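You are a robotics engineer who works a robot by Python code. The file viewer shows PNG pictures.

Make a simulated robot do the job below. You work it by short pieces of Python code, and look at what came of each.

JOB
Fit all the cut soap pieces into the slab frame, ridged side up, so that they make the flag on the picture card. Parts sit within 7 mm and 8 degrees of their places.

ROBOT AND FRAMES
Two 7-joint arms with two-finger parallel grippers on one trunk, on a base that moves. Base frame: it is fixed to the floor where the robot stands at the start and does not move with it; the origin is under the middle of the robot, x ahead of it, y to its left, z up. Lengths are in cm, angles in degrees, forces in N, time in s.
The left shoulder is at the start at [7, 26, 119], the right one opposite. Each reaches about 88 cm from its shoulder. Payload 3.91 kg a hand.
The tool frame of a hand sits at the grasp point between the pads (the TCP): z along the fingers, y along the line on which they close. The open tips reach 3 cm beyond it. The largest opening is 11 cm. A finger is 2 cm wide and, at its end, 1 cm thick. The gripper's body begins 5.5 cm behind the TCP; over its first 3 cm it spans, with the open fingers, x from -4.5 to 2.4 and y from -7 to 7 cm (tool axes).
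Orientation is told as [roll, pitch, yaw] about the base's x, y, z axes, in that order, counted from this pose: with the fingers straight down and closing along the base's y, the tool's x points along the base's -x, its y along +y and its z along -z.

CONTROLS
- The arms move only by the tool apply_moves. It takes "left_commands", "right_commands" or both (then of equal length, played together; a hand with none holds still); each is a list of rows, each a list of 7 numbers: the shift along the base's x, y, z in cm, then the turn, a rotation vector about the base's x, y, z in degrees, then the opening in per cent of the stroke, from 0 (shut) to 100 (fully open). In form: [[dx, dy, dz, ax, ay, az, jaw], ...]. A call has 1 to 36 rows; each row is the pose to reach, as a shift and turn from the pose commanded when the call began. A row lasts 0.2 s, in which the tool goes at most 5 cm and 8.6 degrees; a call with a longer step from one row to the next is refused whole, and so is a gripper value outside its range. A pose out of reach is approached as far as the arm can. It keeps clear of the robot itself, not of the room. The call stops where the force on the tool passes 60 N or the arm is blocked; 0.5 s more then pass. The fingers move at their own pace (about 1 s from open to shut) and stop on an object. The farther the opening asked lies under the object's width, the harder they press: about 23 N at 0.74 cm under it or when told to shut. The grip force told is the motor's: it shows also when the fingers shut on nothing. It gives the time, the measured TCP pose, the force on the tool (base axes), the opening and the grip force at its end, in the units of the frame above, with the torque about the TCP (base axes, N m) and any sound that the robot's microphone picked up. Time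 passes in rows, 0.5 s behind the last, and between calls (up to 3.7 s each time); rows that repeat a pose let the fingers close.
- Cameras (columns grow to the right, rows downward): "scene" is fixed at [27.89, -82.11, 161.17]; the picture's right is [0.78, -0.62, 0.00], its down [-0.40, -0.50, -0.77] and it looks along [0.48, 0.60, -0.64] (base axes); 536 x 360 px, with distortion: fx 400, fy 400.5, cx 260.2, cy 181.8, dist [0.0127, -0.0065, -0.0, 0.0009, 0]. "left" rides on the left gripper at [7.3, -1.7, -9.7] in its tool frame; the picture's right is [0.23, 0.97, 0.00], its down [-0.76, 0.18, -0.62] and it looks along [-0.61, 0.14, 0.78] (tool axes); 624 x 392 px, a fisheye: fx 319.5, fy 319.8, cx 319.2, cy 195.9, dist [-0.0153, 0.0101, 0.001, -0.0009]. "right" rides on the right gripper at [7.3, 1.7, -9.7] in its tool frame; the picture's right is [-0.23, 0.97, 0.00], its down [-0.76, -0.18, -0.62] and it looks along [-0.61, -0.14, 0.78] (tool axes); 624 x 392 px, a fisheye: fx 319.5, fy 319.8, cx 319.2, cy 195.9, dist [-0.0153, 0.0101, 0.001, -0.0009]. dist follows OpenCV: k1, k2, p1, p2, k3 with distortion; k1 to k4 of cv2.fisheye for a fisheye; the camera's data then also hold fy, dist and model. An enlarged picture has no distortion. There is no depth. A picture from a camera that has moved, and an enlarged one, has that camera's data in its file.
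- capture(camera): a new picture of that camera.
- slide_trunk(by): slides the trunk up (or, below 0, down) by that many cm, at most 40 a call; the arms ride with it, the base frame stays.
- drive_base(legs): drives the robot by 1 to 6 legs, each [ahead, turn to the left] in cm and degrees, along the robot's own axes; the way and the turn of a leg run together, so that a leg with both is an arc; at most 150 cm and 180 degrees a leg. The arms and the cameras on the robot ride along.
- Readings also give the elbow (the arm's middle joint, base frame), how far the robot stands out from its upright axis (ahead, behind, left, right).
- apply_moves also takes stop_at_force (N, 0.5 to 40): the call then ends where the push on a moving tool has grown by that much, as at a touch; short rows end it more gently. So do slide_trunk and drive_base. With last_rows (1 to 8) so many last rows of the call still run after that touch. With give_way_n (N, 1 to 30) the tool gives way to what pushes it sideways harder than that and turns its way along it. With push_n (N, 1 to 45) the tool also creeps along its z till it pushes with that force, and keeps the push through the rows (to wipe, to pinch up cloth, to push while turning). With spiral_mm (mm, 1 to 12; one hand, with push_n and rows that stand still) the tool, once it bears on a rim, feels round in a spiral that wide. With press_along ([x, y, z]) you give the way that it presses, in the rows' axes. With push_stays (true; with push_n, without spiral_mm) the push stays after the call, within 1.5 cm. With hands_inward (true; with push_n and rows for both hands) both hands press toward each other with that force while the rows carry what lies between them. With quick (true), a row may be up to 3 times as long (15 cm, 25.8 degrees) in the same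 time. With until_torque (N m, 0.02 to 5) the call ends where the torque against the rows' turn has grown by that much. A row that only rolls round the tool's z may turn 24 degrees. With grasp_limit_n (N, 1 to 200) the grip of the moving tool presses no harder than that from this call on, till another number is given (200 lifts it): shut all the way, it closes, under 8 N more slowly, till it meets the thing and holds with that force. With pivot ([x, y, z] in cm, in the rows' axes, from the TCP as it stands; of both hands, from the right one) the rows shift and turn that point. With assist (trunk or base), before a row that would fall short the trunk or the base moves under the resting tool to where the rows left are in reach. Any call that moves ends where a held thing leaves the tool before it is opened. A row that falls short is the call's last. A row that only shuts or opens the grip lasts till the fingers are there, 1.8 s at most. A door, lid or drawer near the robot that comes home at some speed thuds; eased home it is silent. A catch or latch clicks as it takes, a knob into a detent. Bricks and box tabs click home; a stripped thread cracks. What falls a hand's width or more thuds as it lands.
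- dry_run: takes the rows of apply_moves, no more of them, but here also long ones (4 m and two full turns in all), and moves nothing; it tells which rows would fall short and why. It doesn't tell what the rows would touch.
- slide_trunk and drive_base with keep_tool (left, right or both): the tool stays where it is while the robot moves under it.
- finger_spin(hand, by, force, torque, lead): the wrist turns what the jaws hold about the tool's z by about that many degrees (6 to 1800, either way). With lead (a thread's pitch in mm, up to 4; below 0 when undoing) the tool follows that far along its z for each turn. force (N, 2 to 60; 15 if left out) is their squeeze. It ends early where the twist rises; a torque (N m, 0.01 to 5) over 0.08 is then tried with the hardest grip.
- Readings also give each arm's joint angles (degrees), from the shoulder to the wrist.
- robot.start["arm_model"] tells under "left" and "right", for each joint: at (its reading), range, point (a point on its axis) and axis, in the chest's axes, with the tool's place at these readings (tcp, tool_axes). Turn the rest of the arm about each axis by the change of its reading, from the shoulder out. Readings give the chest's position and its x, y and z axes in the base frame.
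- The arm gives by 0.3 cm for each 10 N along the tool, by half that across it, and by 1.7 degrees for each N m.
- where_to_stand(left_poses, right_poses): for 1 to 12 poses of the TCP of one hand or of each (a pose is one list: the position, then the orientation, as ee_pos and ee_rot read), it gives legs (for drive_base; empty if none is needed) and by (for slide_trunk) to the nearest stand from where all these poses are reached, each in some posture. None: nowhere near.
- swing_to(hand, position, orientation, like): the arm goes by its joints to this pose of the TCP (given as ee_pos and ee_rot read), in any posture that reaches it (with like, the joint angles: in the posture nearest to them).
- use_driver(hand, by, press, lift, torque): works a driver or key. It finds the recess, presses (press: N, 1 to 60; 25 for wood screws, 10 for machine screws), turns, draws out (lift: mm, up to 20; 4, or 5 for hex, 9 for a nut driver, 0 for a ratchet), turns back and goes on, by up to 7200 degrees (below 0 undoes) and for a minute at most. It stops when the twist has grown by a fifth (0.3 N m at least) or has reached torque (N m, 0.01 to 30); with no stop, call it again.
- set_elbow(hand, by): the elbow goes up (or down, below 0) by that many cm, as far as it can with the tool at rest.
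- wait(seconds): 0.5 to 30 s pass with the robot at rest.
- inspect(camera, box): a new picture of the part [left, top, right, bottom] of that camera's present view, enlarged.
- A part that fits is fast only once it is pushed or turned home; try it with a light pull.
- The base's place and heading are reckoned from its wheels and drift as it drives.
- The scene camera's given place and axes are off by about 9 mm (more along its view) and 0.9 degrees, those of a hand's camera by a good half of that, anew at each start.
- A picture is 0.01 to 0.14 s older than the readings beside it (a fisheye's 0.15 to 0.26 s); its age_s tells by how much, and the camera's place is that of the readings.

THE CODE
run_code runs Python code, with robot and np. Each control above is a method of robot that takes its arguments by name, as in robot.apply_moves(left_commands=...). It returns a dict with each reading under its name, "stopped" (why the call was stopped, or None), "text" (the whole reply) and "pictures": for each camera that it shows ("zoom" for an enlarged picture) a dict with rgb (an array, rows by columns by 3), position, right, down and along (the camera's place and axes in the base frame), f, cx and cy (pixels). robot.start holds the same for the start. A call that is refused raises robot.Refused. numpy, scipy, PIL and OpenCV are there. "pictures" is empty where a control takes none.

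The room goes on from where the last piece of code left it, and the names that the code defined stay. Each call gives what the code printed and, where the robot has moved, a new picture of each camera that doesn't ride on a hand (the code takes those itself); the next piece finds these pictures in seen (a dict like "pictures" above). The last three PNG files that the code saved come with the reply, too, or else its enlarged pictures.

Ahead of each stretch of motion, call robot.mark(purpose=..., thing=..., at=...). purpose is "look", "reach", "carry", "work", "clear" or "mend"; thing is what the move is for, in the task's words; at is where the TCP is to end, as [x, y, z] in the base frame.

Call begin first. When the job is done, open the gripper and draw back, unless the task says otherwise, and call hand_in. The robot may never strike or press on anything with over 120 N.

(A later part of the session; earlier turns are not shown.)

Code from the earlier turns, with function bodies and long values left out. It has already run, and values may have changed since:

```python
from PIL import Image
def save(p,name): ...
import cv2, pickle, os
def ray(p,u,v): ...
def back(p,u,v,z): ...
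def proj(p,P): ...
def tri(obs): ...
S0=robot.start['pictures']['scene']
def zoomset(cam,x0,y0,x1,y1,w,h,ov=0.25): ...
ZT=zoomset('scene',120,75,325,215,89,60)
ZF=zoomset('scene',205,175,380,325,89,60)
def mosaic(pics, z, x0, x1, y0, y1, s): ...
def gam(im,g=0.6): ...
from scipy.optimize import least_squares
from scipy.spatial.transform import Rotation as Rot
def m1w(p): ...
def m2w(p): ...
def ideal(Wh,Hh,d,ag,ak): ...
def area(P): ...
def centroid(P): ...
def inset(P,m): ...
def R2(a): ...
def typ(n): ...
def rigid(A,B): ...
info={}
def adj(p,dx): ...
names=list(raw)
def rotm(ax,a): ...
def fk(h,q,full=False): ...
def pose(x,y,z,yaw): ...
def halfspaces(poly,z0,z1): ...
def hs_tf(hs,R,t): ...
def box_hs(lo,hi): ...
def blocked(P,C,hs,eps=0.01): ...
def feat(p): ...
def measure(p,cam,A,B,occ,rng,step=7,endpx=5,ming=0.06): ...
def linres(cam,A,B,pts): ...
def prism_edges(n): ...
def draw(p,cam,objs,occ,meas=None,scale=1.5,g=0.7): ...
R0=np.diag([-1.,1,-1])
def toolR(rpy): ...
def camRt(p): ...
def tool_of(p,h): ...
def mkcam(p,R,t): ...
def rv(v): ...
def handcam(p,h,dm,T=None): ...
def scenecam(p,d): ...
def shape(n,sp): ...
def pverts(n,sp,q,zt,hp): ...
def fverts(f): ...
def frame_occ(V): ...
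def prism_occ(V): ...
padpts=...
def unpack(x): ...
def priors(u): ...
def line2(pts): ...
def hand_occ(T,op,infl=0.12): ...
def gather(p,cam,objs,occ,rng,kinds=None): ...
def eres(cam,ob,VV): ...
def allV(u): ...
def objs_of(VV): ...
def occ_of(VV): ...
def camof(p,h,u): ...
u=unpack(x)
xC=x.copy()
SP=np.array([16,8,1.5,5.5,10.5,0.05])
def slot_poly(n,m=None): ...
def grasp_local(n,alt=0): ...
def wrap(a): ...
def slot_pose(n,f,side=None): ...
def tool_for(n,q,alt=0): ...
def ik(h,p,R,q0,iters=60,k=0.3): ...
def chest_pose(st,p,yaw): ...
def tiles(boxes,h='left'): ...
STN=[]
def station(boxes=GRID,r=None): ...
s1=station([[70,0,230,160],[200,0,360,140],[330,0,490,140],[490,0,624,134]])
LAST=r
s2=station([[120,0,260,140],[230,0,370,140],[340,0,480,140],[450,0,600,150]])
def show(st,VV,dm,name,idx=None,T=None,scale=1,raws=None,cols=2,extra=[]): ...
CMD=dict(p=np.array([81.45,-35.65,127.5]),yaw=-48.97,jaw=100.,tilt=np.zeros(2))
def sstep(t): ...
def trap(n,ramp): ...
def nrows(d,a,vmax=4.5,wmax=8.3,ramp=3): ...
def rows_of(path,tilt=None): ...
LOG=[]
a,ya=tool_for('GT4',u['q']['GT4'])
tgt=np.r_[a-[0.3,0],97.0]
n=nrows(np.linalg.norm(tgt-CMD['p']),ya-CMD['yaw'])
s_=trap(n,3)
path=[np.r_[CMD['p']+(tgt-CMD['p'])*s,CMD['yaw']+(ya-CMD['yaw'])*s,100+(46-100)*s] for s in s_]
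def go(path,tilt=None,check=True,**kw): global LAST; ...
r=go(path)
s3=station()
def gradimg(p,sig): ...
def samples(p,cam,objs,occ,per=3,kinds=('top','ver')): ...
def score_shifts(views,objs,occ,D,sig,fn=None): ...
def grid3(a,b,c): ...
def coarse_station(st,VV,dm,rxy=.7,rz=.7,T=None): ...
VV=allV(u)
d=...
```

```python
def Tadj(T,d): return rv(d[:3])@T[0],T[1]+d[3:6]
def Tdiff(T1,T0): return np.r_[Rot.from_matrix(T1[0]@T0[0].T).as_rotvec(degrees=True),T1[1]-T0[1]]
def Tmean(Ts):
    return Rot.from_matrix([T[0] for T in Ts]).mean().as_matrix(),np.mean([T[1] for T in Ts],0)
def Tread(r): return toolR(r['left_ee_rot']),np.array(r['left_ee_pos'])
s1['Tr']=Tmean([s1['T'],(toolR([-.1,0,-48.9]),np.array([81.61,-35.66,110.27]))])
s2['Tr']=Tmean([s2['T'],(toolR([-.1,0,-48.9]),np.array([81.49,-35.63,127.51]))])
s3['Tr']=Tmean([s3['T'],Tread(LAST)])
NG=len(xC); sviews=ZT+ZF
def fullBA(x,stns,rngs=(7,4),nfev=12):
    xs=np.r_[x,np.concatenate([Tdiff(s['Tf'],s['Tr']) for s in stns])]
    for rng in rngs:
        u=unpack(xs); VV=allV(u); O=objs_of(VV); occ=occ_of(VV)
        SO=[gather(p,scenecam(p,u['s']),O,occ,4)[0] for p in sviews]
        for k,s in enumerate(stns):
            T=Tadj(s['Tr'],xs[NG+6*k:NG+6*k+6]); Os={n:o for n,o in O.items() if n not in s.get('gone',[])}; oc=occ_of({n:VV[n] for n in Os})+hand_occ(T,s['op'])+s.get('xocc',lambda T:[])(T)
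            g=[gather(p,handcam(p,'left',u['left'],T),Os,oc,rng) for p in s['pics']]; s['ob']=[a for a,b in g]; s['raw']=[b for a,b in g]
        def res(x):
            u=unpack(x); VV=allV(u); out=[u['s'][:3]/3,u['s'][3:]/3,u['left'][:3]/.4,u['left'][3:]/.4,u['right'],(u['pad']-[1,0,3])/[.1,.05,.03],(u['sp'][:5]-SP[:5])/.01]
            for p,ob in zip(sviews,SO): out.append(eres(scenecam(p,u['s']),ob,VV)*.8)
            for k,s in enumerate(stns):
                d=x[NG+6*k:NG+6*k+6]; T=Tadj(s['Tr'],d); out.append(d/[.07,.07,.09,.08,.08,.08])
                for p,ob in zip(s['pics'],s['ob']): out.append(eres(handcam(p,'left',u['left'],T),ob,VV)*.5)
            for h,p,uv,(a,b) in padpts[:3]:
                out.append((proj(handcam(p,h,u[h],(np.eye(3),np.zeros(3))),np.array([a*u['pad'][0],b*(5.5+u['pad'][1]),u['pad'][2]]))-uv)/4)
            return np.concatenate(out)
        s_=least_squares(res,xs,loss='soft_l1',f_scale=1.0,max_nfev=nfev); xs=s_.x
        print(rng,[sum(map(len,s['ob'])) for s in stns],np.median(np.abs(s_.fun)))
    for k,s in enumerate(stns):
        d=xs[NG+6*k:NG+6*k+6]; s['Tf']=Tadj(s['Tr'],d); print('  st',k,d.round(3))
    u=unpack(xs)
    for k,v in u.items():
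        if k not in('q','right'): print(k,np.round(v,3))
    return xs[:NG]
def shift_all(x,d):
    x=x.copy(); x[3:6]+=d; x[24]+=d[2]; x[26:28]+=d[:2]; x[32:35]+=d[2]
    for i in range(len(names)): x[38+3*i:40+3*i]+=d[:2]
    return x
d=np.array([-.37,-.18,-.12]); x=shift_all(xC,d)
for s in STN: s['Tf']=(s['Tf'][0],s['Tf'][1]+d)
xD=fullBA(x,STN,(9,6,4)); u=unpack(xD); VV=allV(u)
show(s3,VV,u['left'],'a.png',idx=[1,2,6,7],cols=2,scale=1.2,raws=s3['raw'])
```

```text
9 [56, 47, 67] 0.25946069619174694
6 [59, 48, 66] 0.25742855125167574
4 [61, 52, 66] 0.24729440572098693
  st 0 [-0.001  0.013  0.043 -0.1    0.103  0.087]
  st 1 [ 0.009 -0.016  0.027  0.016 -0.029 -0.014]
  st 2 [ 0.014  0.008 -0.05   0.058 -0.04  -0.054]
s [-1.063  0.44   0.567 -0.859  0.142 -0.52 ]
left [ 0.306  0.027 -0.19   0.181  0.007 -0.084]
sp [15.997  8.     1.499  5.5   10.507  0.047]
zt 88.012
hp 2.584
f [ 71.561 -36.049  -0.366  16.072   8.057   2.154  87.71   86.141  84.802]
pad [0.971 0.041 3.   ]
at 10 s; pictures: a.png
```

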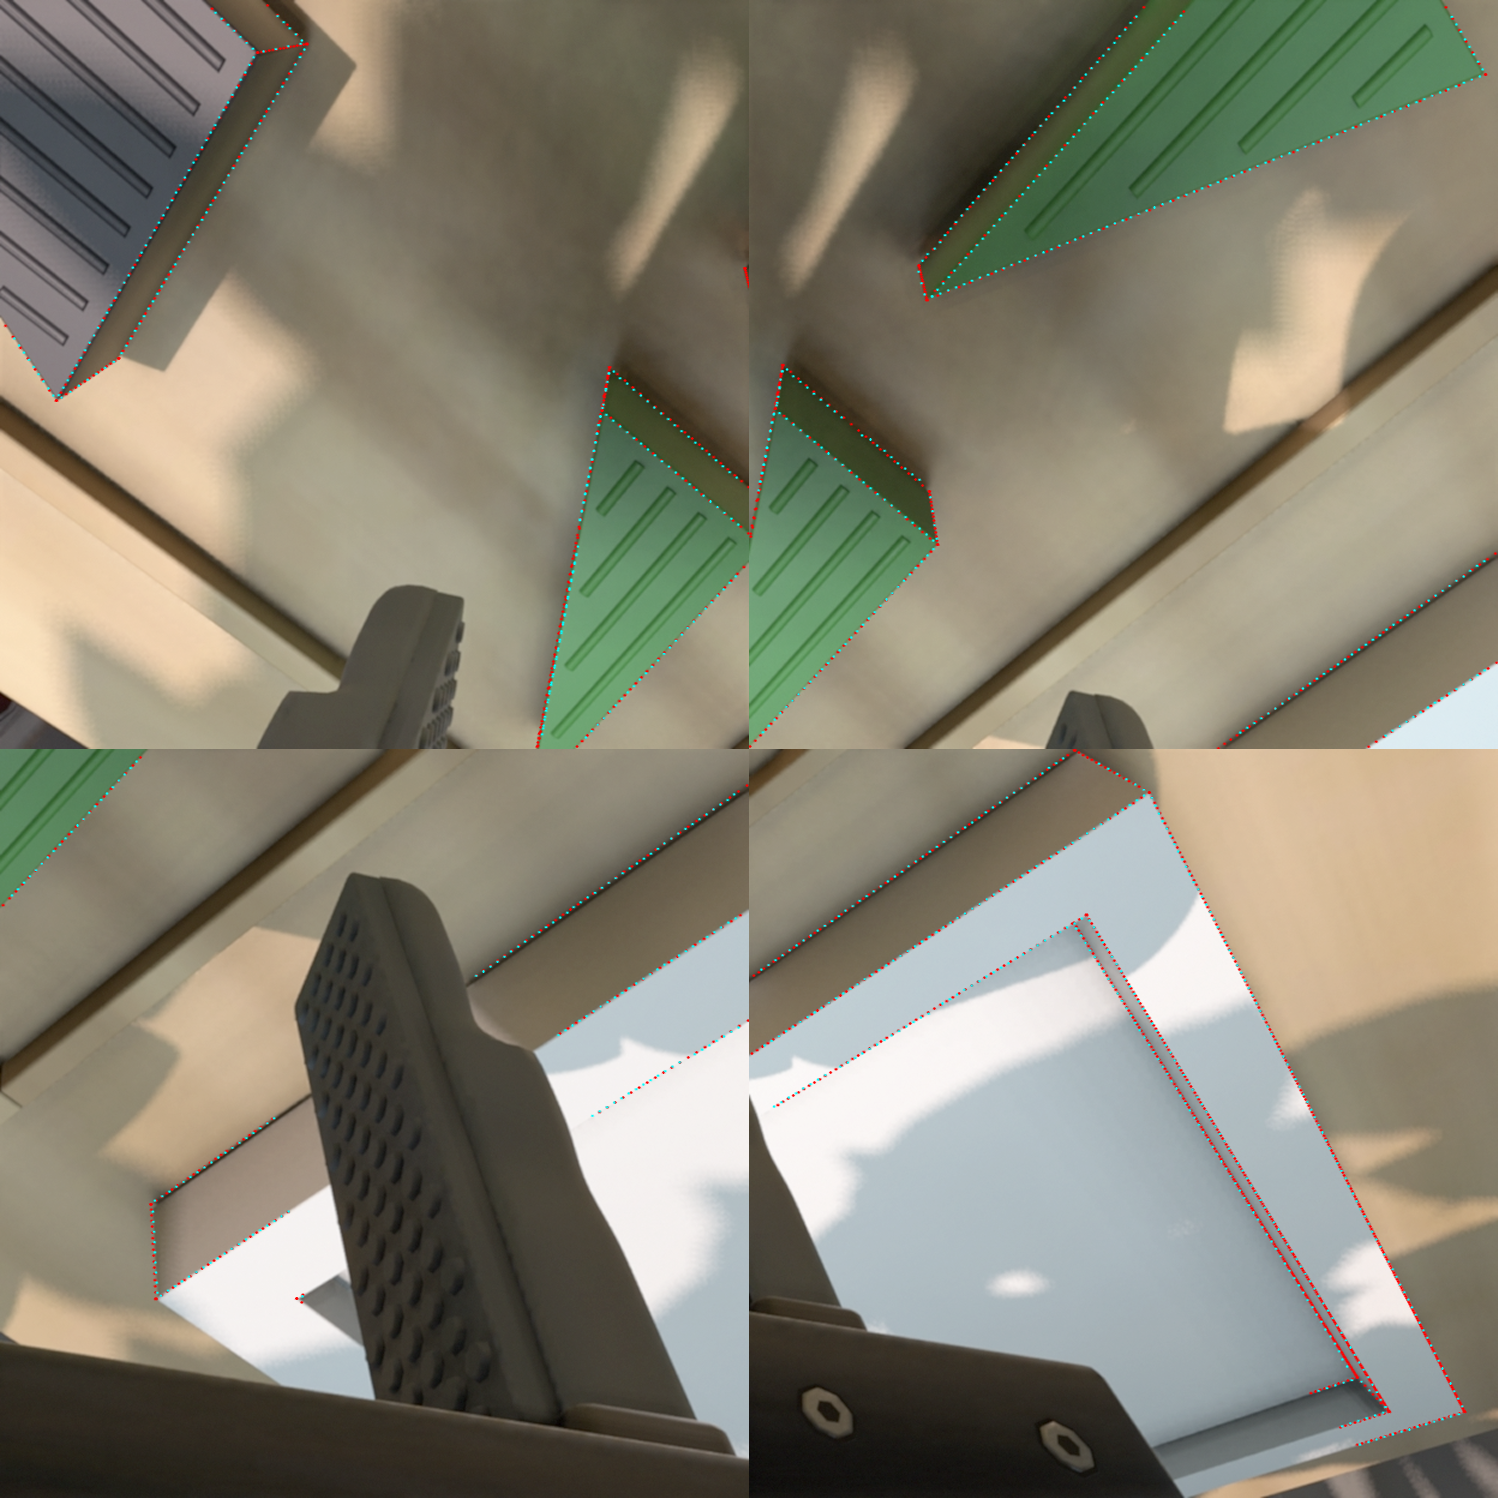

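```python
DM=u['left'].copy(); FR=u['f'].copy(); ZT_TRAY=u['zt']; HP=2.59; Q={n:u['q'][n].copy() for n in names}
def yaw_of(T): return Rot.from_matrix(T[0]@R0).as_euler('xyz',degrees=True)[2]
def rpy_of(T): return Rot.from_matrix(T[0]@R0).as_euler('xyz',degrees=True)
def offset(T): return np.r_[T[1]-CMD['p'],wrap(yaw_of(T)-CMD['yaw'])]
OFF=offset(s3['Tf']); print(OFF,rpy_of(s3['Tf']))
def near(a,ref): return ref+wrap(a-ref)
n='GT4'; a,ya=tool_for(n,Q[n]); DEPTH=.8
tgt=np.r_[a,ZT_TRAY+3-DEPTH]-OFF[:3]; ya=near(ya-OFF[3],CMD['yaw']); print(tgt,ya)
s_=trap(6,3); sxy=np.minimum(1,s_*1.6)
path=[np.r_[CMD['p'][:2]+(tgt[:2]-CMD['p'][:2])*b,CMD['p'][2]+(tgt[2]-CMD['p'][2])*a_,CMD['yaw']+(ya-CMD['yaw'])*b,46] for a_,b in zip(s_,sxy)]
path+=[np.r_[tgt,ya,0]]
robot.mark(purpose='reach',thing='green triangle soap piece',at=[float(v) for v in tgt])
r=go(path,grasp_limit_n=12)
s4=station(); s4['Tr']=Tmean([s4['T'],Tread(LAST)])
show(s4,VV,DM,'a.png',idx=[1,2,5,6],cols=2,scale=1,T=s4['Tr'])
```

```text
[ 0.06163608  0.00679157 -0.00731942 -0.17942349] [ 4.17996121e-02 -8.81545281e-02 -1.49233078e+02]
[70.26572661 -7.00384927 90.21890736] -148.97727982178827
t 12.4 stopped None pos [70.33, -7.01, 90.19] rot [0.0, -0.1, -149.1] read-cmd [ 0.06 -0.01 -0.03] -0.12 F [0.0, -0.1, -0.1] open 3.17 grip 10.6 q [75.1, 62.2, -124.0, 128.3, -53.5, -33.1, 46.9] chest z 135.78
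   >> left joints allow a turn about the tool's z of: [220.0, -120.0]
at 12 s; pictures: scene, a.png
```

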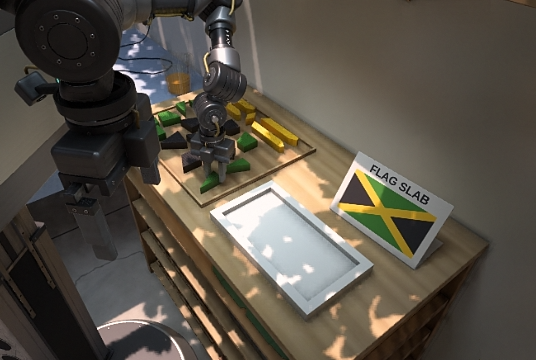

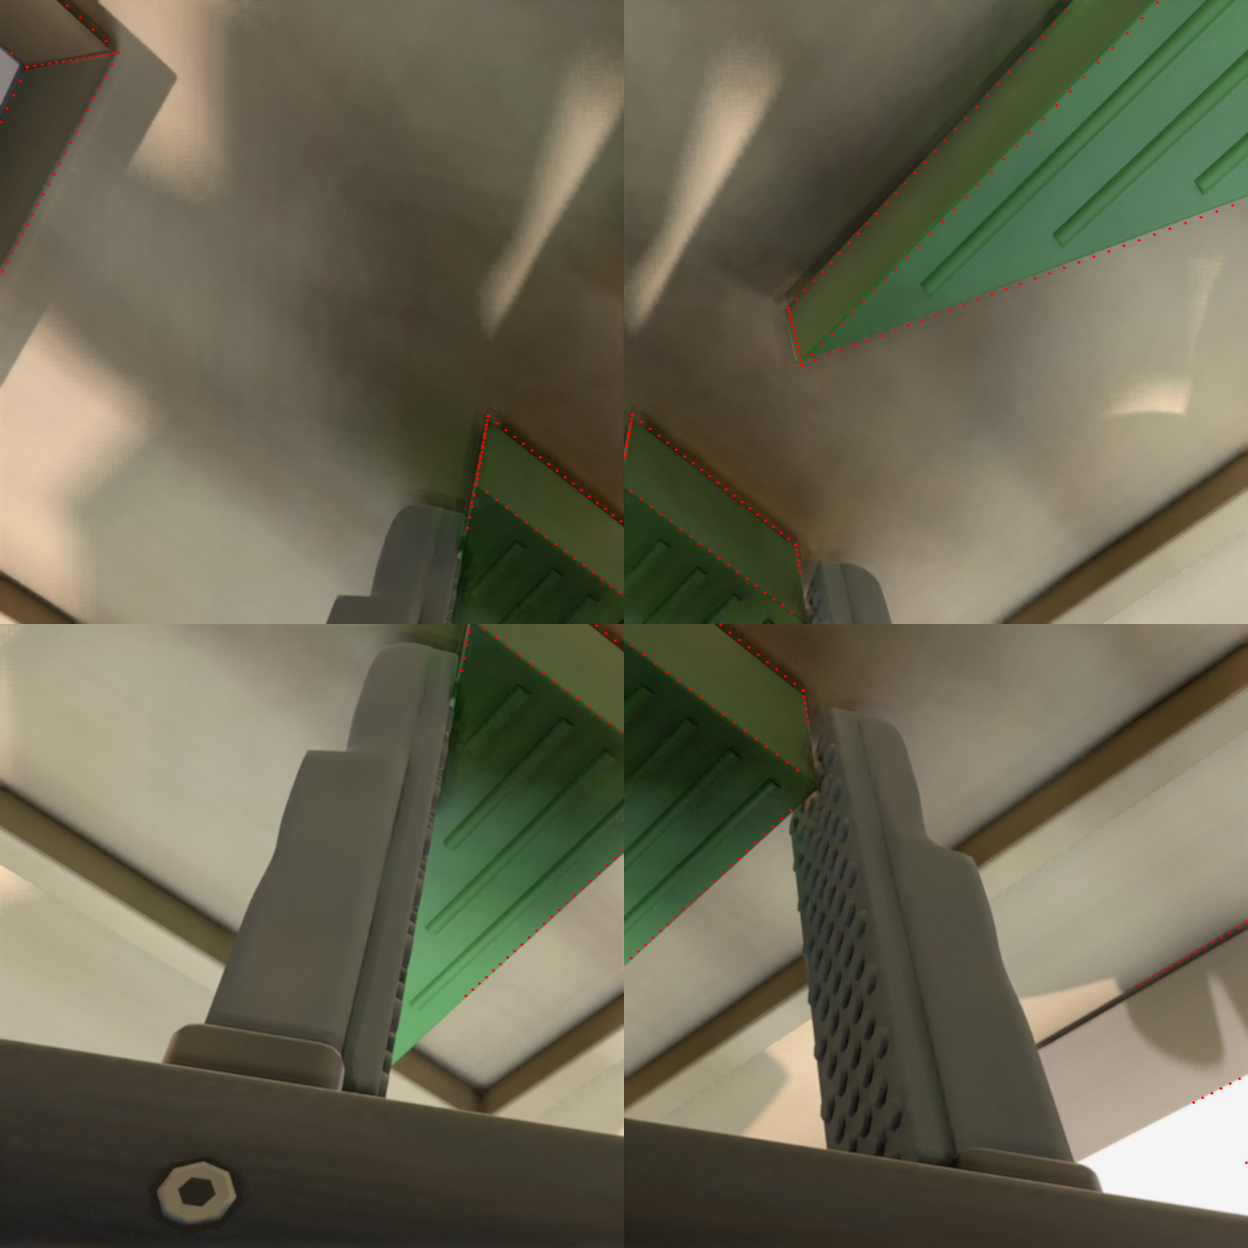

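```python
ZTOP={n:ZT_TRAY for n in names}; ZFL=FR[7]; ZT_FRAME=ZFL+HP; PLACED=[]; HELD=None; SC=u['s'].copy()
def lverts(n):
    P=shape(n,SP); k=len(P); return np.vstack([np.c_[P,np.zeros(k)],np.c_[P,np.full(k,-HP)]])
LV={n:lverts(n) for n in names}
def Rz(a): return rv([0,0,a])
def pT(q,z): return Rz(q[2]),np.r_[q[:2],z]
def mul(A,B): return A[0]@B[0],A[0]@B[1]+A[1]
def inv(A): return A[0].T,-A[0].T@A[1]
def app(A,V): return V@A[0].T+A[1]
def worldV(skip=()):
    VV={n:app(pT(Q[n],ZTOP[n]),LV[n]) for n in names if n not in skip}; VV['F']=fverts(FR); return VV
def transit(p1,yaw1,jaw,zt,zc0,zc1,jaw0=None,pre=[]):
    p0=CMD['p']; y0=CMD['yaw']; j0=CMD['jaw'] if jaw0 is None else jaw0
    zt=max(zt,p0[2],p1[2])
    nu=max(2,int(np.ceil((zt-p0[2])/1.4))); up=p0[2]+(zt-p0[2])*trap(nu,nu/2)
    i0=0 if p0[2]>=zc0 else int(np.argmax(up>=zc0-1e-6))+1
    nh=nrows(np.linalg.norm(p1[:2]-p0[:2]),yaw1-y0,vmax=4.4); hs=trap(nh,min(3,nh/2))
    nd=max(3,int(np.ceil((zt-p1[2])/1.1))); dn=zt+(p1[2]-zt)*trap(nd,nd/2)
    k=int((dn>=zc1-1e-6).sum()); k=min(k,nd-1)
    N=max(i0+nh+nd-k,nu+nd)
    Z=np.full(N,float(zt)); Z[:nu]=up; Z[N-nd:]=dn
    Hh_=np.ones(N); Hh_[:i0]=0; Hh_[i0:i0+nh]=hs
    return list(pre)+[np.r_[p0[:2]+(p1[:2]-p0[:2])*s,z,y0+(yaw1-y0)*s,j0+(jaw-j0)*min(1,s*2)] for s,z in zip(Hh_,Z)]
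H=mul(inv(s4['Tr']),pT(Q['GT4'],ZT_TRAY)); HELD='GT4'; print(H[1])
def tool_from_piece(P,H): return mul(P,inv(H))
def flagq(n,du=0,dv=0,da=0):
    """slot pose shifted in the piece's own quadrant axes (u outward along the length, v outward across)"""
    q=slot_pose(n,FR); q[:2]+=R2(q[2])@np.array([du,dv*info[n][1]]); q[2]+=da; return q
def carry(n,qt,yawref,zbot=None):
    zbot=ZT_FRAME+.8 if zbot is None else zbot
    Tt=tool_from_piece(pT(qt,zbot+HP),H); tgt=Tt[1]-OFF[:3]; ya=near(yaw_of(Tt)-OFF[3],yawref)
    path=transit(tgt,ya,0,95.6,93.6,94.2)
    robot.mark(purpose='carry',thing=THING[typ(n)],at=[float(v) for v in tool_from_piece(pT(qt,ZT_FRAME),H)[1]])
    print('rows',len(path),'to',tgt.round(2),round(ya,1)); return go(path)
THING={'GT':'green triangle soap piece','GQ':'green four-sided soap piece','KQ':'black four-sided soap piece','KT':'black triangle soap piece','Y':'yellow soap bar','YD':'yellow centre soap piece'}
print(flagq('GT4'))
r=carry('GT4',flagq('GT4',0,-.15),-64,zbot=FR[6]+.8)
def scene_zooms(c,rad=7):
    Sc=scenecam(S0,SC); uv=proj(Sc,np.array(c)); out=[]
    for dx,dy in([(0,0)] if rad<8 else [(-25,-17),(25,17),(-25,17),(25,-17)]):
        x0=int(uv[0]+dx-44); y0=int(uv[1]+dy-30); out.append(robot.inspect(camera='scene',box=[x0,y0,x0+89,y0+60])['pictures']['zoom'])
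    return out
def snap(scene=True,rad=7):
    st=station(); st['Tr']=Tmean([st['T'],Tread(LAST)]); st['cmd']=dict(CMD)
    st['sz']=scene_zooms(st['Tr'][1]-[0,0,4.5],rad) if scene else []
    return st
s5=snap()
VV=worldV(['GT4']); VV['GT4']=app(mul(s5['Tr'],H),LV['GT4'])
show(s5,VV,DM,'a.png',cols=4,scale=.6,T=s5['Tr'])
p=s5['sz'][0]; Image.fromarray(draw(p,scenecam(p,SC),objs_of(VV).values(),occ_of(VV)+hand_occ(s5['Tr'],3.2),None,2)).save('b.png')
```

```text
[-1.41163529 -0.51669132  2.2393527 ]
[ 78.25340667 -44.05423715 -90.36630927]
rows 19 to [ 77.88 -42.56  93.34] -63.6
t 16.7 stopped None pos [78.07, -42.68, 93.33] rot [-0.2, 0.0, -63.6] read-cmd [ 0.19 -0.12 -0.01] 0.02 F [-0.3, -0.4, -1.2] open 3.17 grip 10.1 q [80.9, 16.4, -109.2, 63.9, -66.6, 1.6, 124.4] chest z 136.04
   >> left joints allow a turn about the tool's z of: [320.0, -60.0]
at 17 s; pictures: scene, a.png, b.png
```

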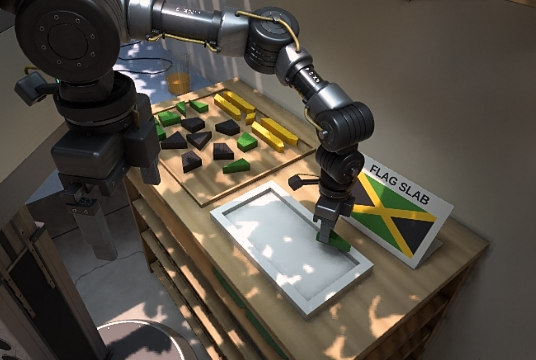

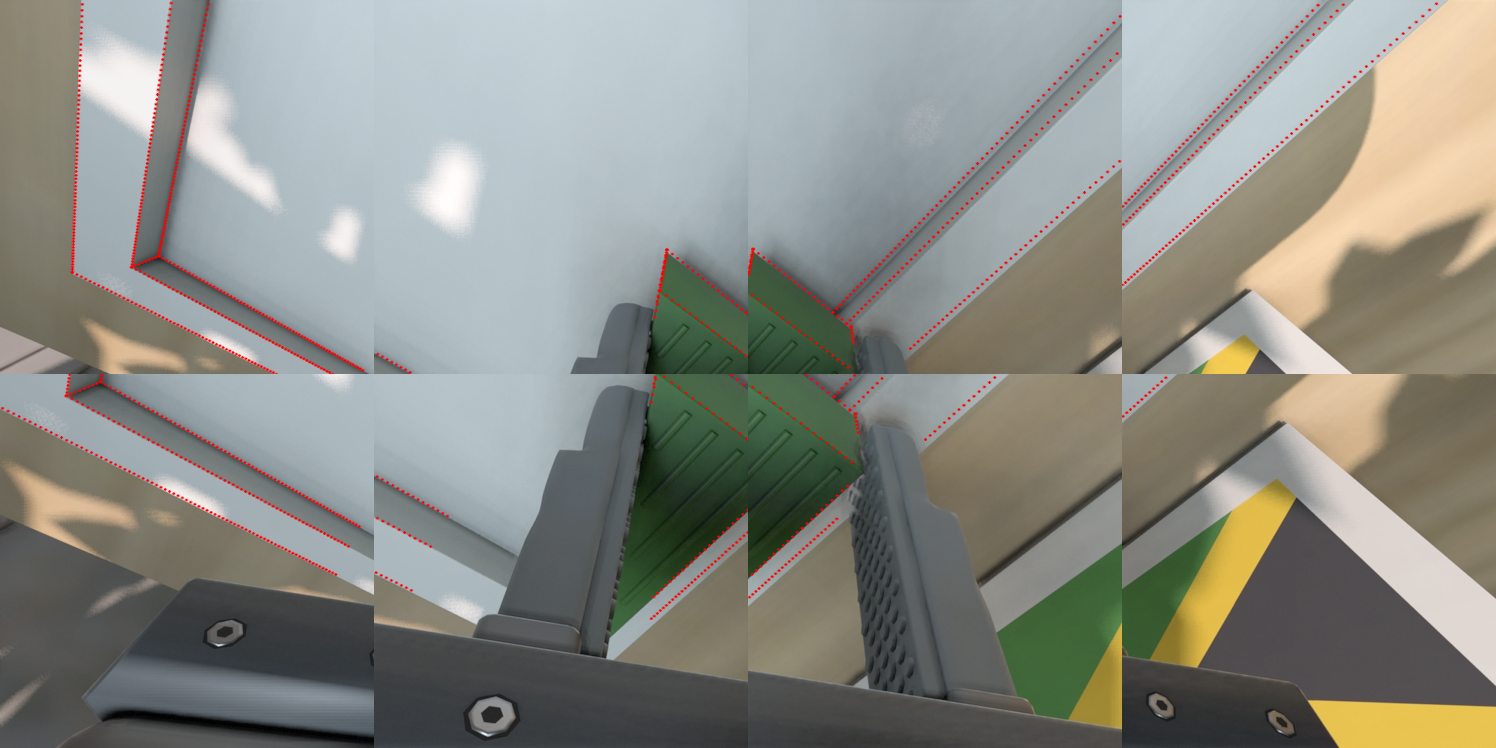

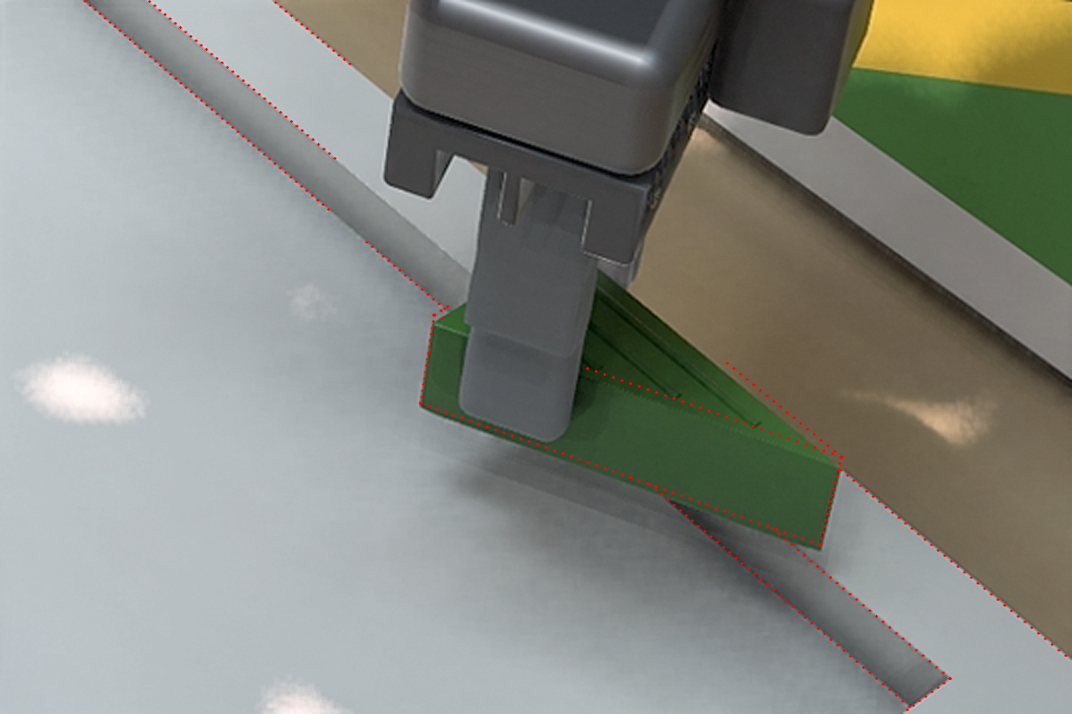

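```python
def Hadj(H,d): return rv(d[:3])@H[0],H[1]+d[3:6]
def scene_occ(T,op):
    return hand_occ(T,op,.2)+[hs_tf(box_hs([-6,-8,-30],[4.5,8,-5.2]),*T),hs_tf(box_hs([3,-5,-14],[11,2,-7.5]),*T)]
def locate(st,held=None,H=None,free=(),free6=(),coarse=True,rngs=(7,4,3),T0=None,verbose=True,sq=(.15,.15,1.5)):
    Tp=st['Tr']; T=T0 or Tp; free=list(free); free6=list(free6); skip=[held] if held else []
    if coarse:
        VV=worldV(skip); O=objs_of({n:V for n,V in VV.items() if n not in free6}); occ=occ_of(VV)+hand_occ(T,st['op'])
        if held: occ.append(hs_tf(prism_occ(LV[held]),*mul(T,H)))
        vs=[(p,handcam(p,'left',DM,T)) for p in st['pics']]
        g=np.arange(-.3,.301,.05); D=grid3(g,g,np.arange(-.24,.25,.08)); sc=score_shifts(vs,O,occ,D,2); sc=sc-.15*(D**2).sum(1); T=(T[0],T[1]-D[sc.argmax()])
    nf=len(free); x=np.r_[Tdiff(T,Tp),np.zeros(6+3+3*nf+6*len(free6))]
    def build(x):
        T=Tadj(Tp,x[:6]); VV=dict(base); Ps={}
        for k,n in enumerate(free): Ps[n]=pT(Q[n]+x[15+3*k:18+3*k],ZTOP[n])
        for k,n in enumerate(free6): Ps[n]=Hadj(pT(Q[n],ZTOP[n]),x[15+3*nf+6*k:21+3*nf+6*k])
        if held: Ps[held]=mul(T,Hadj(H,x[6:12]))
        for n,P in Ps.items(): VV[n]=app(P,LV[n])
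        return T,VV,Ps,SC+np.r_[0,0,0,x[12:15]]
    base=worldV(skip)
    for rng in rngs:
        T,VV,Ps,sc=build(x); O=objs_of(VV)
        occ=[o for n,V in VV.items() for o in (frame_occ(V) if n=='F' else [hs_tf(prism_occ(LV[n]),*Ps[n])] if n in Ps else [prism_occ(V)])]
        ho=hand_occ(T,st['op']); so=scene_occ(T,st['op'])
        g=[gather(p,handcam(p,'left',DM,T),O,occ+ho,rng*1.3) for p in st['pics']]; st['ob']=[a for a,b in g]; st['raw']=[b for a,b in g]
        g=[gather(p,scenecam(p,sc),O,occ+so,max(3,rng*.7)) for p in st['sz']]; st['sob']=[a for a,b in g]; st['sraw']=[b for a,b in g]
        def res(x,split=False):
            T,VV,Ps,sc=build(x)
            pri=np.r_[x[:6]/[.1,.1,.15,.12,.12,.1],x[6:12]/[1,1,1,.15,.15,.1],x[12:15]/[.05,.05,.03],x[15:15+3*nf]/np.tile(sq,nf),x[15+3*nf:]/np.tile([1,1,1.5,.15,.15,.1],len(free6))]
            a=[eres(handcam(p,'left',DM,T),ob,VV)*.5 for p,ob in zip(st['pics'],st['ob'])]; b=[eres(scenecam(p,sc),ob,VV)*.8 for p,ob in zip(st['sz'],st['sob'])]
            return (a,b) if split else np.concatenate([pri]+a+b)
        s=least_squares(res,x,loss='cauchy',f_scale=1.2,max_nfev=15); x=s.x
    T,VV,Ps,sc=build(x); C=np.linalg.inv(s.jac.T@s.jac); sd=np.sqrt(np.diag(C)); a,b=res(x,True)
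    cnt={}
    for obs,rs in list(zip(st['ob'],a))+list(zip(st['sob'],b)):
        for o,r_ in zip(obs,rs.reshape(-1,2)): cnt.setdefault(o[0],[]).append(np.abs(r_).max())
    st.update(Tf=T,VV=VV,Ps=Ps,sc=sc,occ=occ,x=x,sd=sd,cnt=cnt)
    if held: st['H']=Hadj(H,x[6:12])
    if verbose:
        print(' tool vs read',x[:6].round(2),'sd',sd[:6].round(3),'rpy',rpy_of(T).round(2),'scene shift',x[12:15].round(3))
        print(' edges',{n:'%d/%d'%((np.array(v)<1.5).sum(),len(v)) for n,v in cnt.items()})
        if held: print(' held slip',x[6:12].round(2),'sd',sd[6:12].round(3),'depth',round(3-st['H'][1][2],2))
        for k,n in enumerate(free): print(' ',n,'moved',x[15+3*k:18+3*k].round(3),'sd',sd[15+3*k:18+3*k].round(3))
        for k,n in enumerate(free6): print(' ',n,'moved6',x[15+3*nf+6*k:21+3*nf+6*k].round(3),'sd',sd[15+3*nf+6*k:21+3*nf+6*k].round(3))
    return st
def q_of(P):
    e=Rot.from_matrix(P[0]).as_euler('xyz',degrees=True); return np.r_[P[1][:2],e[2]]
def tilt_of(P): n=P[0][:,2]; return np.degrees([-n[1],n[0]])
def flag_err(n,q):
    q0=slot_pose(n,FR); d=R2(-q0[2])@(q[:2]-q0[:2]); return np.r_[d[0],d[1]*info[n][1],wrap(q[2]-q0[2])]
def view(st,name='a.png',idx=(1,2,5,6),scale=.8,raw=True):
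    T=st['Tf']; O=objs_of(st['VV']).values(); ims=[draw(st['pics'][i],handcam(st['pics'][i],'left',DM,T),O,st['occ']+hand_occ(T,st['op']),st['raw'][i] if raw else None,scale) for i in idx]
    im=np.vstack([np.hstack(ims[:len(ims)//2]),np.hstack(ims[len(ims)//2:])])
    if st['sz']:
        ss=[draw(p,scenecam(p,st['sc']),O,st['occ']+scene_occ(T,st['op']),rw if raw else None,im.shape[0]/2/357) for p,rw in list(zip(st['sz'],st['sraw']))[:2]]
        col=np.zeros((im.shape[0],ss[0].shape[1],3),np.uint8); y=0
        for s_ in ss: hh=min(s_.shape[0],col.shape[0]-y); col[y:y+hh]=s_[:hh]; y+=hh
        im=np.hstack([im,col])
    Image.fromarray(im).save(name)
locate(s5,'GT4',H); P=s5['Ps']['GT4']; print('err',flag_err('GT4',q_of(P)).round(3),'tilt',tilt_of(P).round(2),'bottom over floor',P[1][2]-HP-ZFL,'off',offset(s5['Tf']).round(3))
view(s5,idx=range(8),scale=.55)
```

```text
tool vs read [ 0.09  0.03 -0.08 -0.1  -0.17 -0.19] sd [0.123 0.074 0.055 0.018 0.024 0.025] rpy [ -0.16   0.12 -63.76] scene shift [-0.006 -0.056 -0.009]
 edges {'F': '27/27', 'GT4': '20/20'}
 held slip [-0.13  0.02  0.01  0.01 -0.02 -0.08] sd [0.391 0.333 0.234 0.028 0.013 0.051] depth 0.84
err [ 0.136 -0.169  0.022] tilt [0.21 0.15] bottom over floor 2.2836965691391953 off [ 0.074 -0.131 -0.172 -0.147]
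at 17 s; pictures: a.png
```

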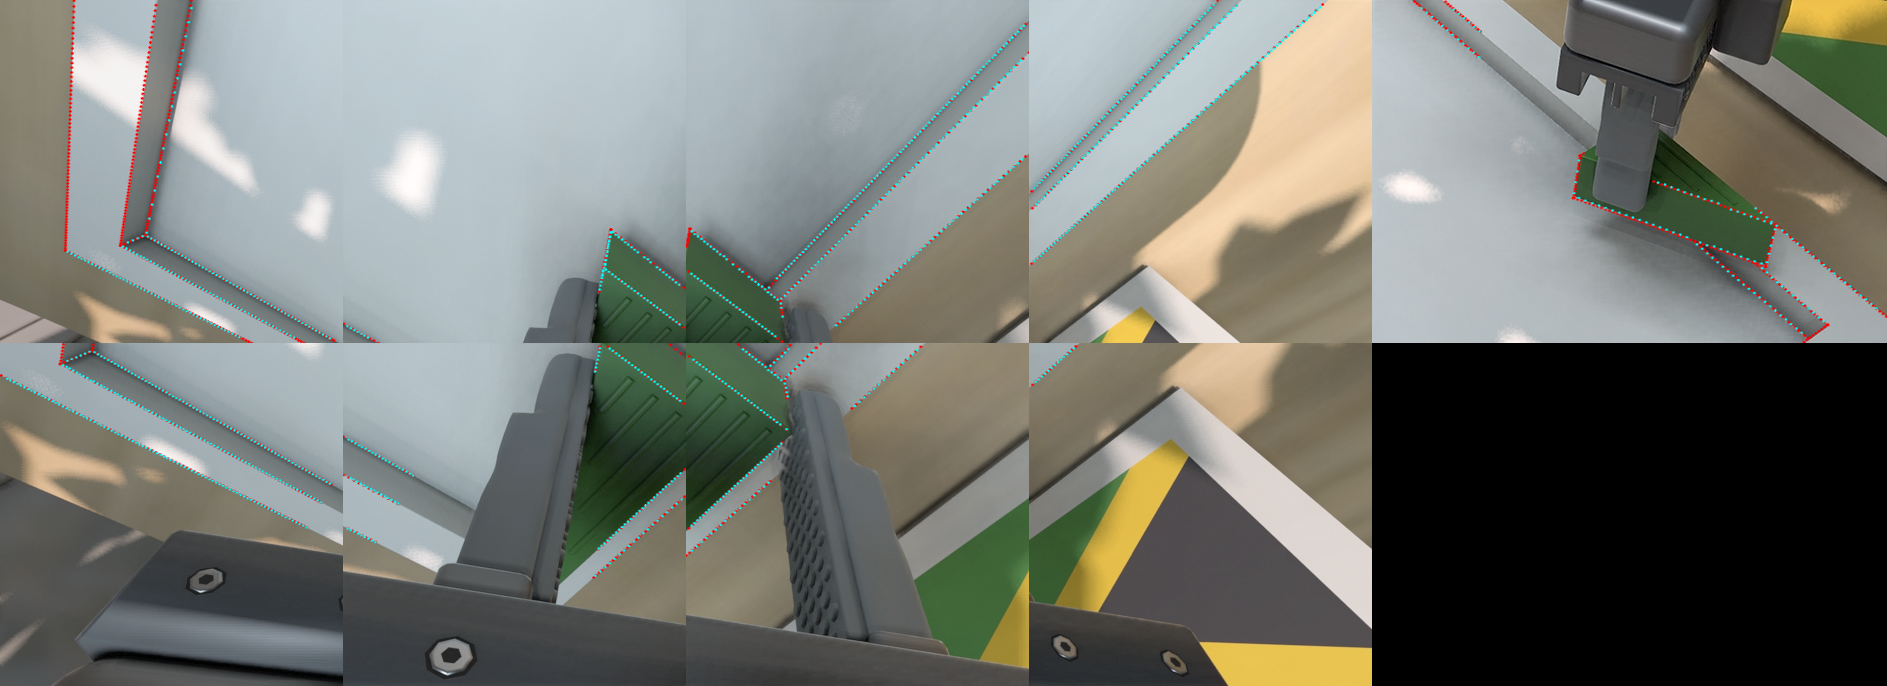

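```python
def insert(st,n,e_in,e_end,gap,release=None,force=5,nrow=7,tiltfix=True):
    """e_in: flag error on entry, e_end: at the end; gap: bottom over floor at the end"""
    H=st['H']; T=st['Tf']; P=mul(T,H); tl=-tilt_of(P); tl=tl if tiltfix and np.linalg.norm(tl)>.5 else np.zeros(2)
    Rt=rv(np.r_[tl,0]); T2=(Rt@T[0],T[1]); P2=mul(T2,H); q2=q_of(P2)
    def tool(e,zb):
        q=flagq(n,*e); da=wrap(q[2]-q2[2]); arm=Rz(da)@(T2[1]-P2[1])
        return np.r_[CMD['p']+np.r_[q[:2],zb+HP]+arm-T[1],CMD['yaw']+da]
    z0=P[1][2]-HP; z1=ZFL+gap; s=trap(nrow,nrow/2.5); path=[]; e0=flag_err(n,q2); e_in=np.array(e_in,float); e_end=np.array(e_end,float)
    for i,a in enumerate(s):
        b=sstep((i+1)/2); c=sstep((a-.5)/.47); e=e0+(e_in-e0)*b+(e_end-e_in)*c
        path.append(np.r_[tool(e,z0+(z1-z0)*a),0])
    if release is not None: path.append(np.r_[path[-1][:4],0]); path.append(np.r_[path[-1][:4],release])
    print('insert: shift',(path[-1][:3]-CMD['p']).round(2),'yaw',round(path[-1][3]-CMD['yaw'],2),'tilt',tl.round(2))
    CMD['tilt']=CMD['tilt']+tl
    return go(path,tilt=tl if tl.any() else None,stop_at_force=force)
r=insert(s5,'GT4',(0,-.1,0),(0,.075,0),.03)
s6=snap(); locate(s6,'GT4',s5['H']); P=s6['Ps']['GT4']; print('err',flag_err('GT4',q_of(P)).round(3),'tilt',tilt_of(P).round(2),'bottom over floor',P[1][2]-HP-ZFL,'off',offset(s6['Tf']).round(3))
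view(s6)
```

```text
insert: shift [ 0.25  0.13 -2.25] yaw -0.02 tilt [0. 0.]
t 18.4 stopped None pos [78.21, -42.53, 91.07] rot [-0.2, 0.0, -63.7] read-cmd [ 0.08 -0.1  -0.02] -0.06 F [0.4, -0.1, -0.4] open 3.17 grip 10.2 q [78.6, 15.4, -109.8, 60.5, -64.7, 1.4, 122.4] chest z 136.04
   >> left joints allow a turn about the tool's z of: [310.0, -60.0]
 tool vs read [ 0.01  0.   -0.12  0.07 -0.11 -0.06] sd [0.083 0.071 0.048 0.013 0.021 0.017] rpy [-2.400e-01  3.000e-02 -6.391e+01] scene shift [-0.01   0.002 -0.003]
 edges {'F': '24/24', 'GT4': '19/20'}
 held slip [-0.36  0.53 -0.25  0.01  0.01  0.01] sd [0.375 0.277 0.181 0.018 0.011 0.033] depth 0.84
err [0.04  0.006 0.117] tilt [0.72 0.1 ] bottom over floor 0.15222006311110192 off [ 0.007 -0.18  -0.047 -0.273]
at 18 s; pictures: scene, a.png
```

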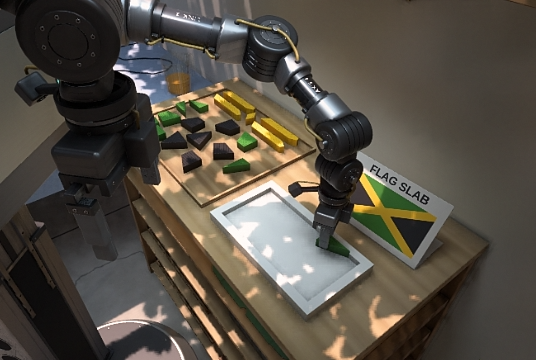

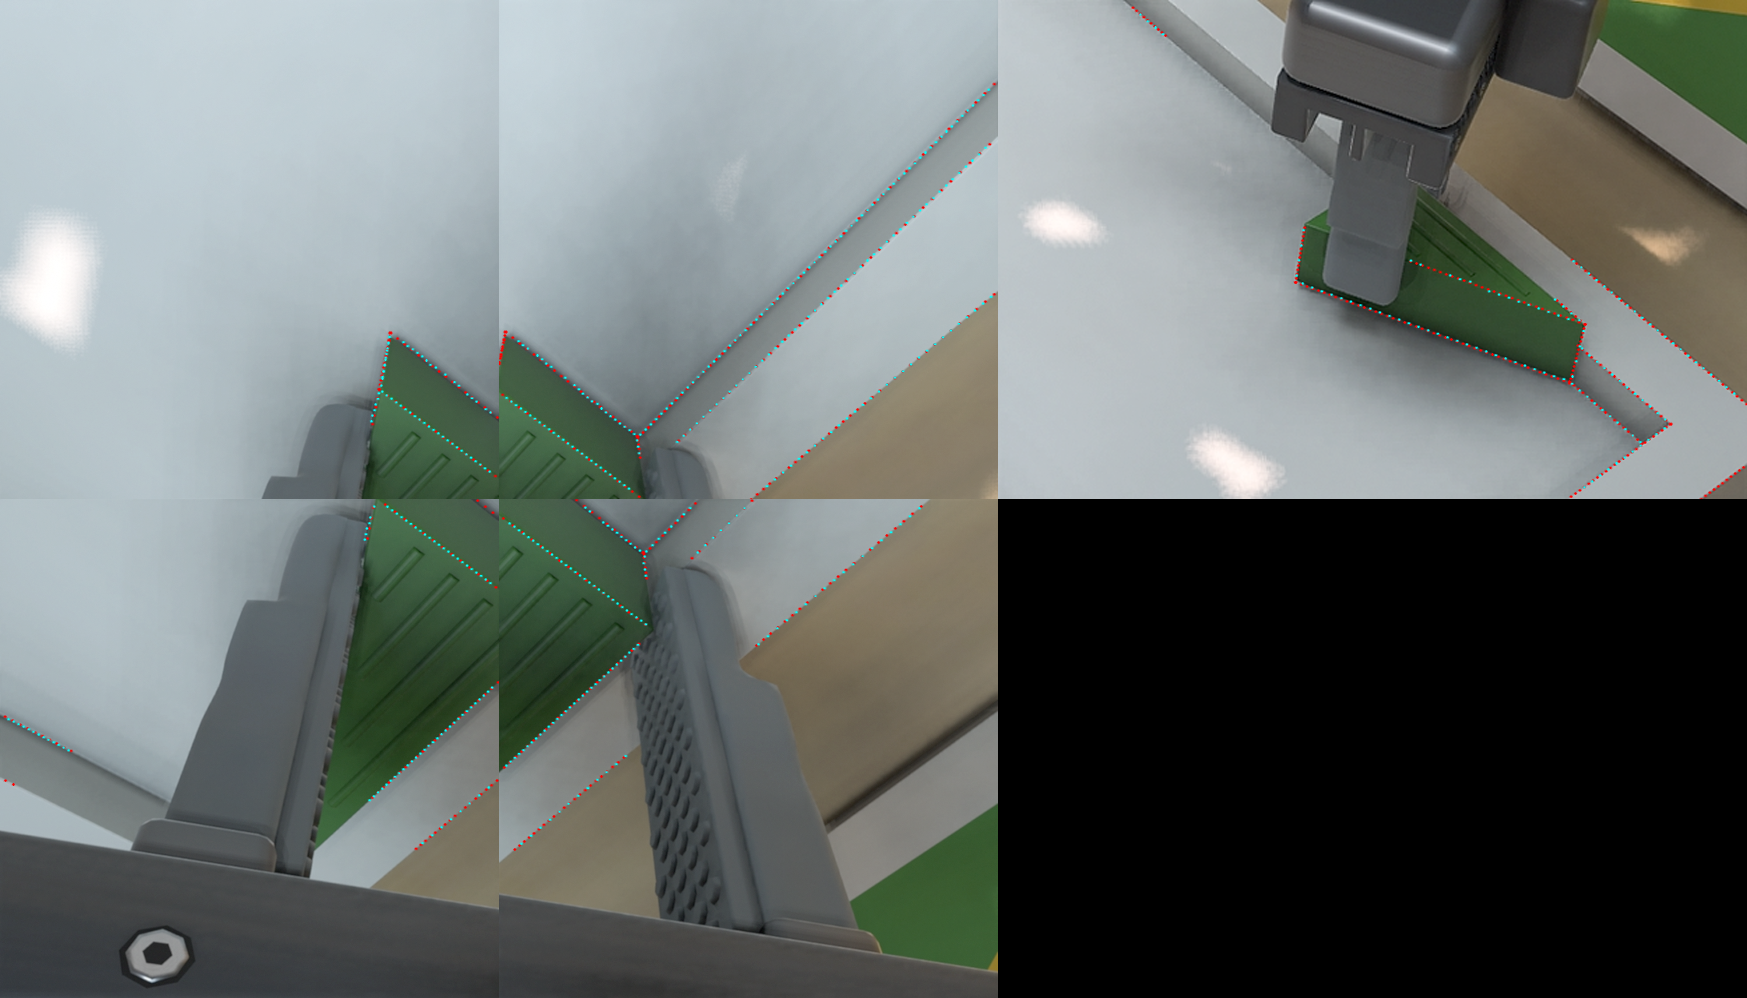

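```python
def report(st,n):
    P=st['Ps'][n]; print('err',flag_err(n,q_of(P)).round(3),'tilt',tilt_of(P).round(2),'bottom over floor',round(P[1][2]-HP-ZFL,3),'off',offset(st['Tf']).round(3))
s7=snap(); print(s7['T'][1],s6['T'][1]); locate(s7,'GT4',s5['H']); report(s7,'GT4')
for i in range(8): print(i,np.abs(s7['pics'][i]['rgb'].astype(int)-s6['pics'][i]['rgb']).mean().round(2), cv2.phaseCorrelate(s7['pics'][i]['rgb'].mean(2),s6['pics'][i]['rgb'].mean(2))[0])
view(s7,idx=(0,3,4,7))
```

```text
[ 77.92179976 -42.4582716   91.13772095] [ 77.92179976 -42.4582716   91.13772095]
 tool vs read [ 0.01  0.01 -0.12  0.07 -0.11 -0.06] sd [0.083 0.071 0.048 0.013 0.021 0.017] rpy [-2.400e-01  3.000e-02 -6.391e+01] scene shift [-0.01   0.001 -0.003]
 edges {'F': '24/24', 'GT4': '18/20'}
 held slip [-0.25  0.54 -0.21  0.01  0.01  0.01] sd [0.361 0.269 0.175 0.018 0.011 0.033] depth 0.84
err [0.041 0.009 0.081] tilt [0.68 0.2 ] bottom over floor 0.15 off [ 0.008 -0.179 -0.047 -0.271]
0 5.03 (0.4971900915503511, 0.5037727149115767)
1 2.71 (0.49884458587797553, 0.49298062652832186)
2 7.46 (0.5083181898550038, 0.49705346869279765)
3 4.79 (0.5031227358296633, 0.49832126105769703)
4 9.83 (0.5039029869698197, 0.49444200205840616)
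5 3.1 (0.4978457210320357, 0.5103341393221399)
6 5.74 (0.49803859111199245, 0.5059375335879963)
7 12.96 (0.4913646882681064, 0.4952506123538569)
at 18 s; pictures: a.png
```

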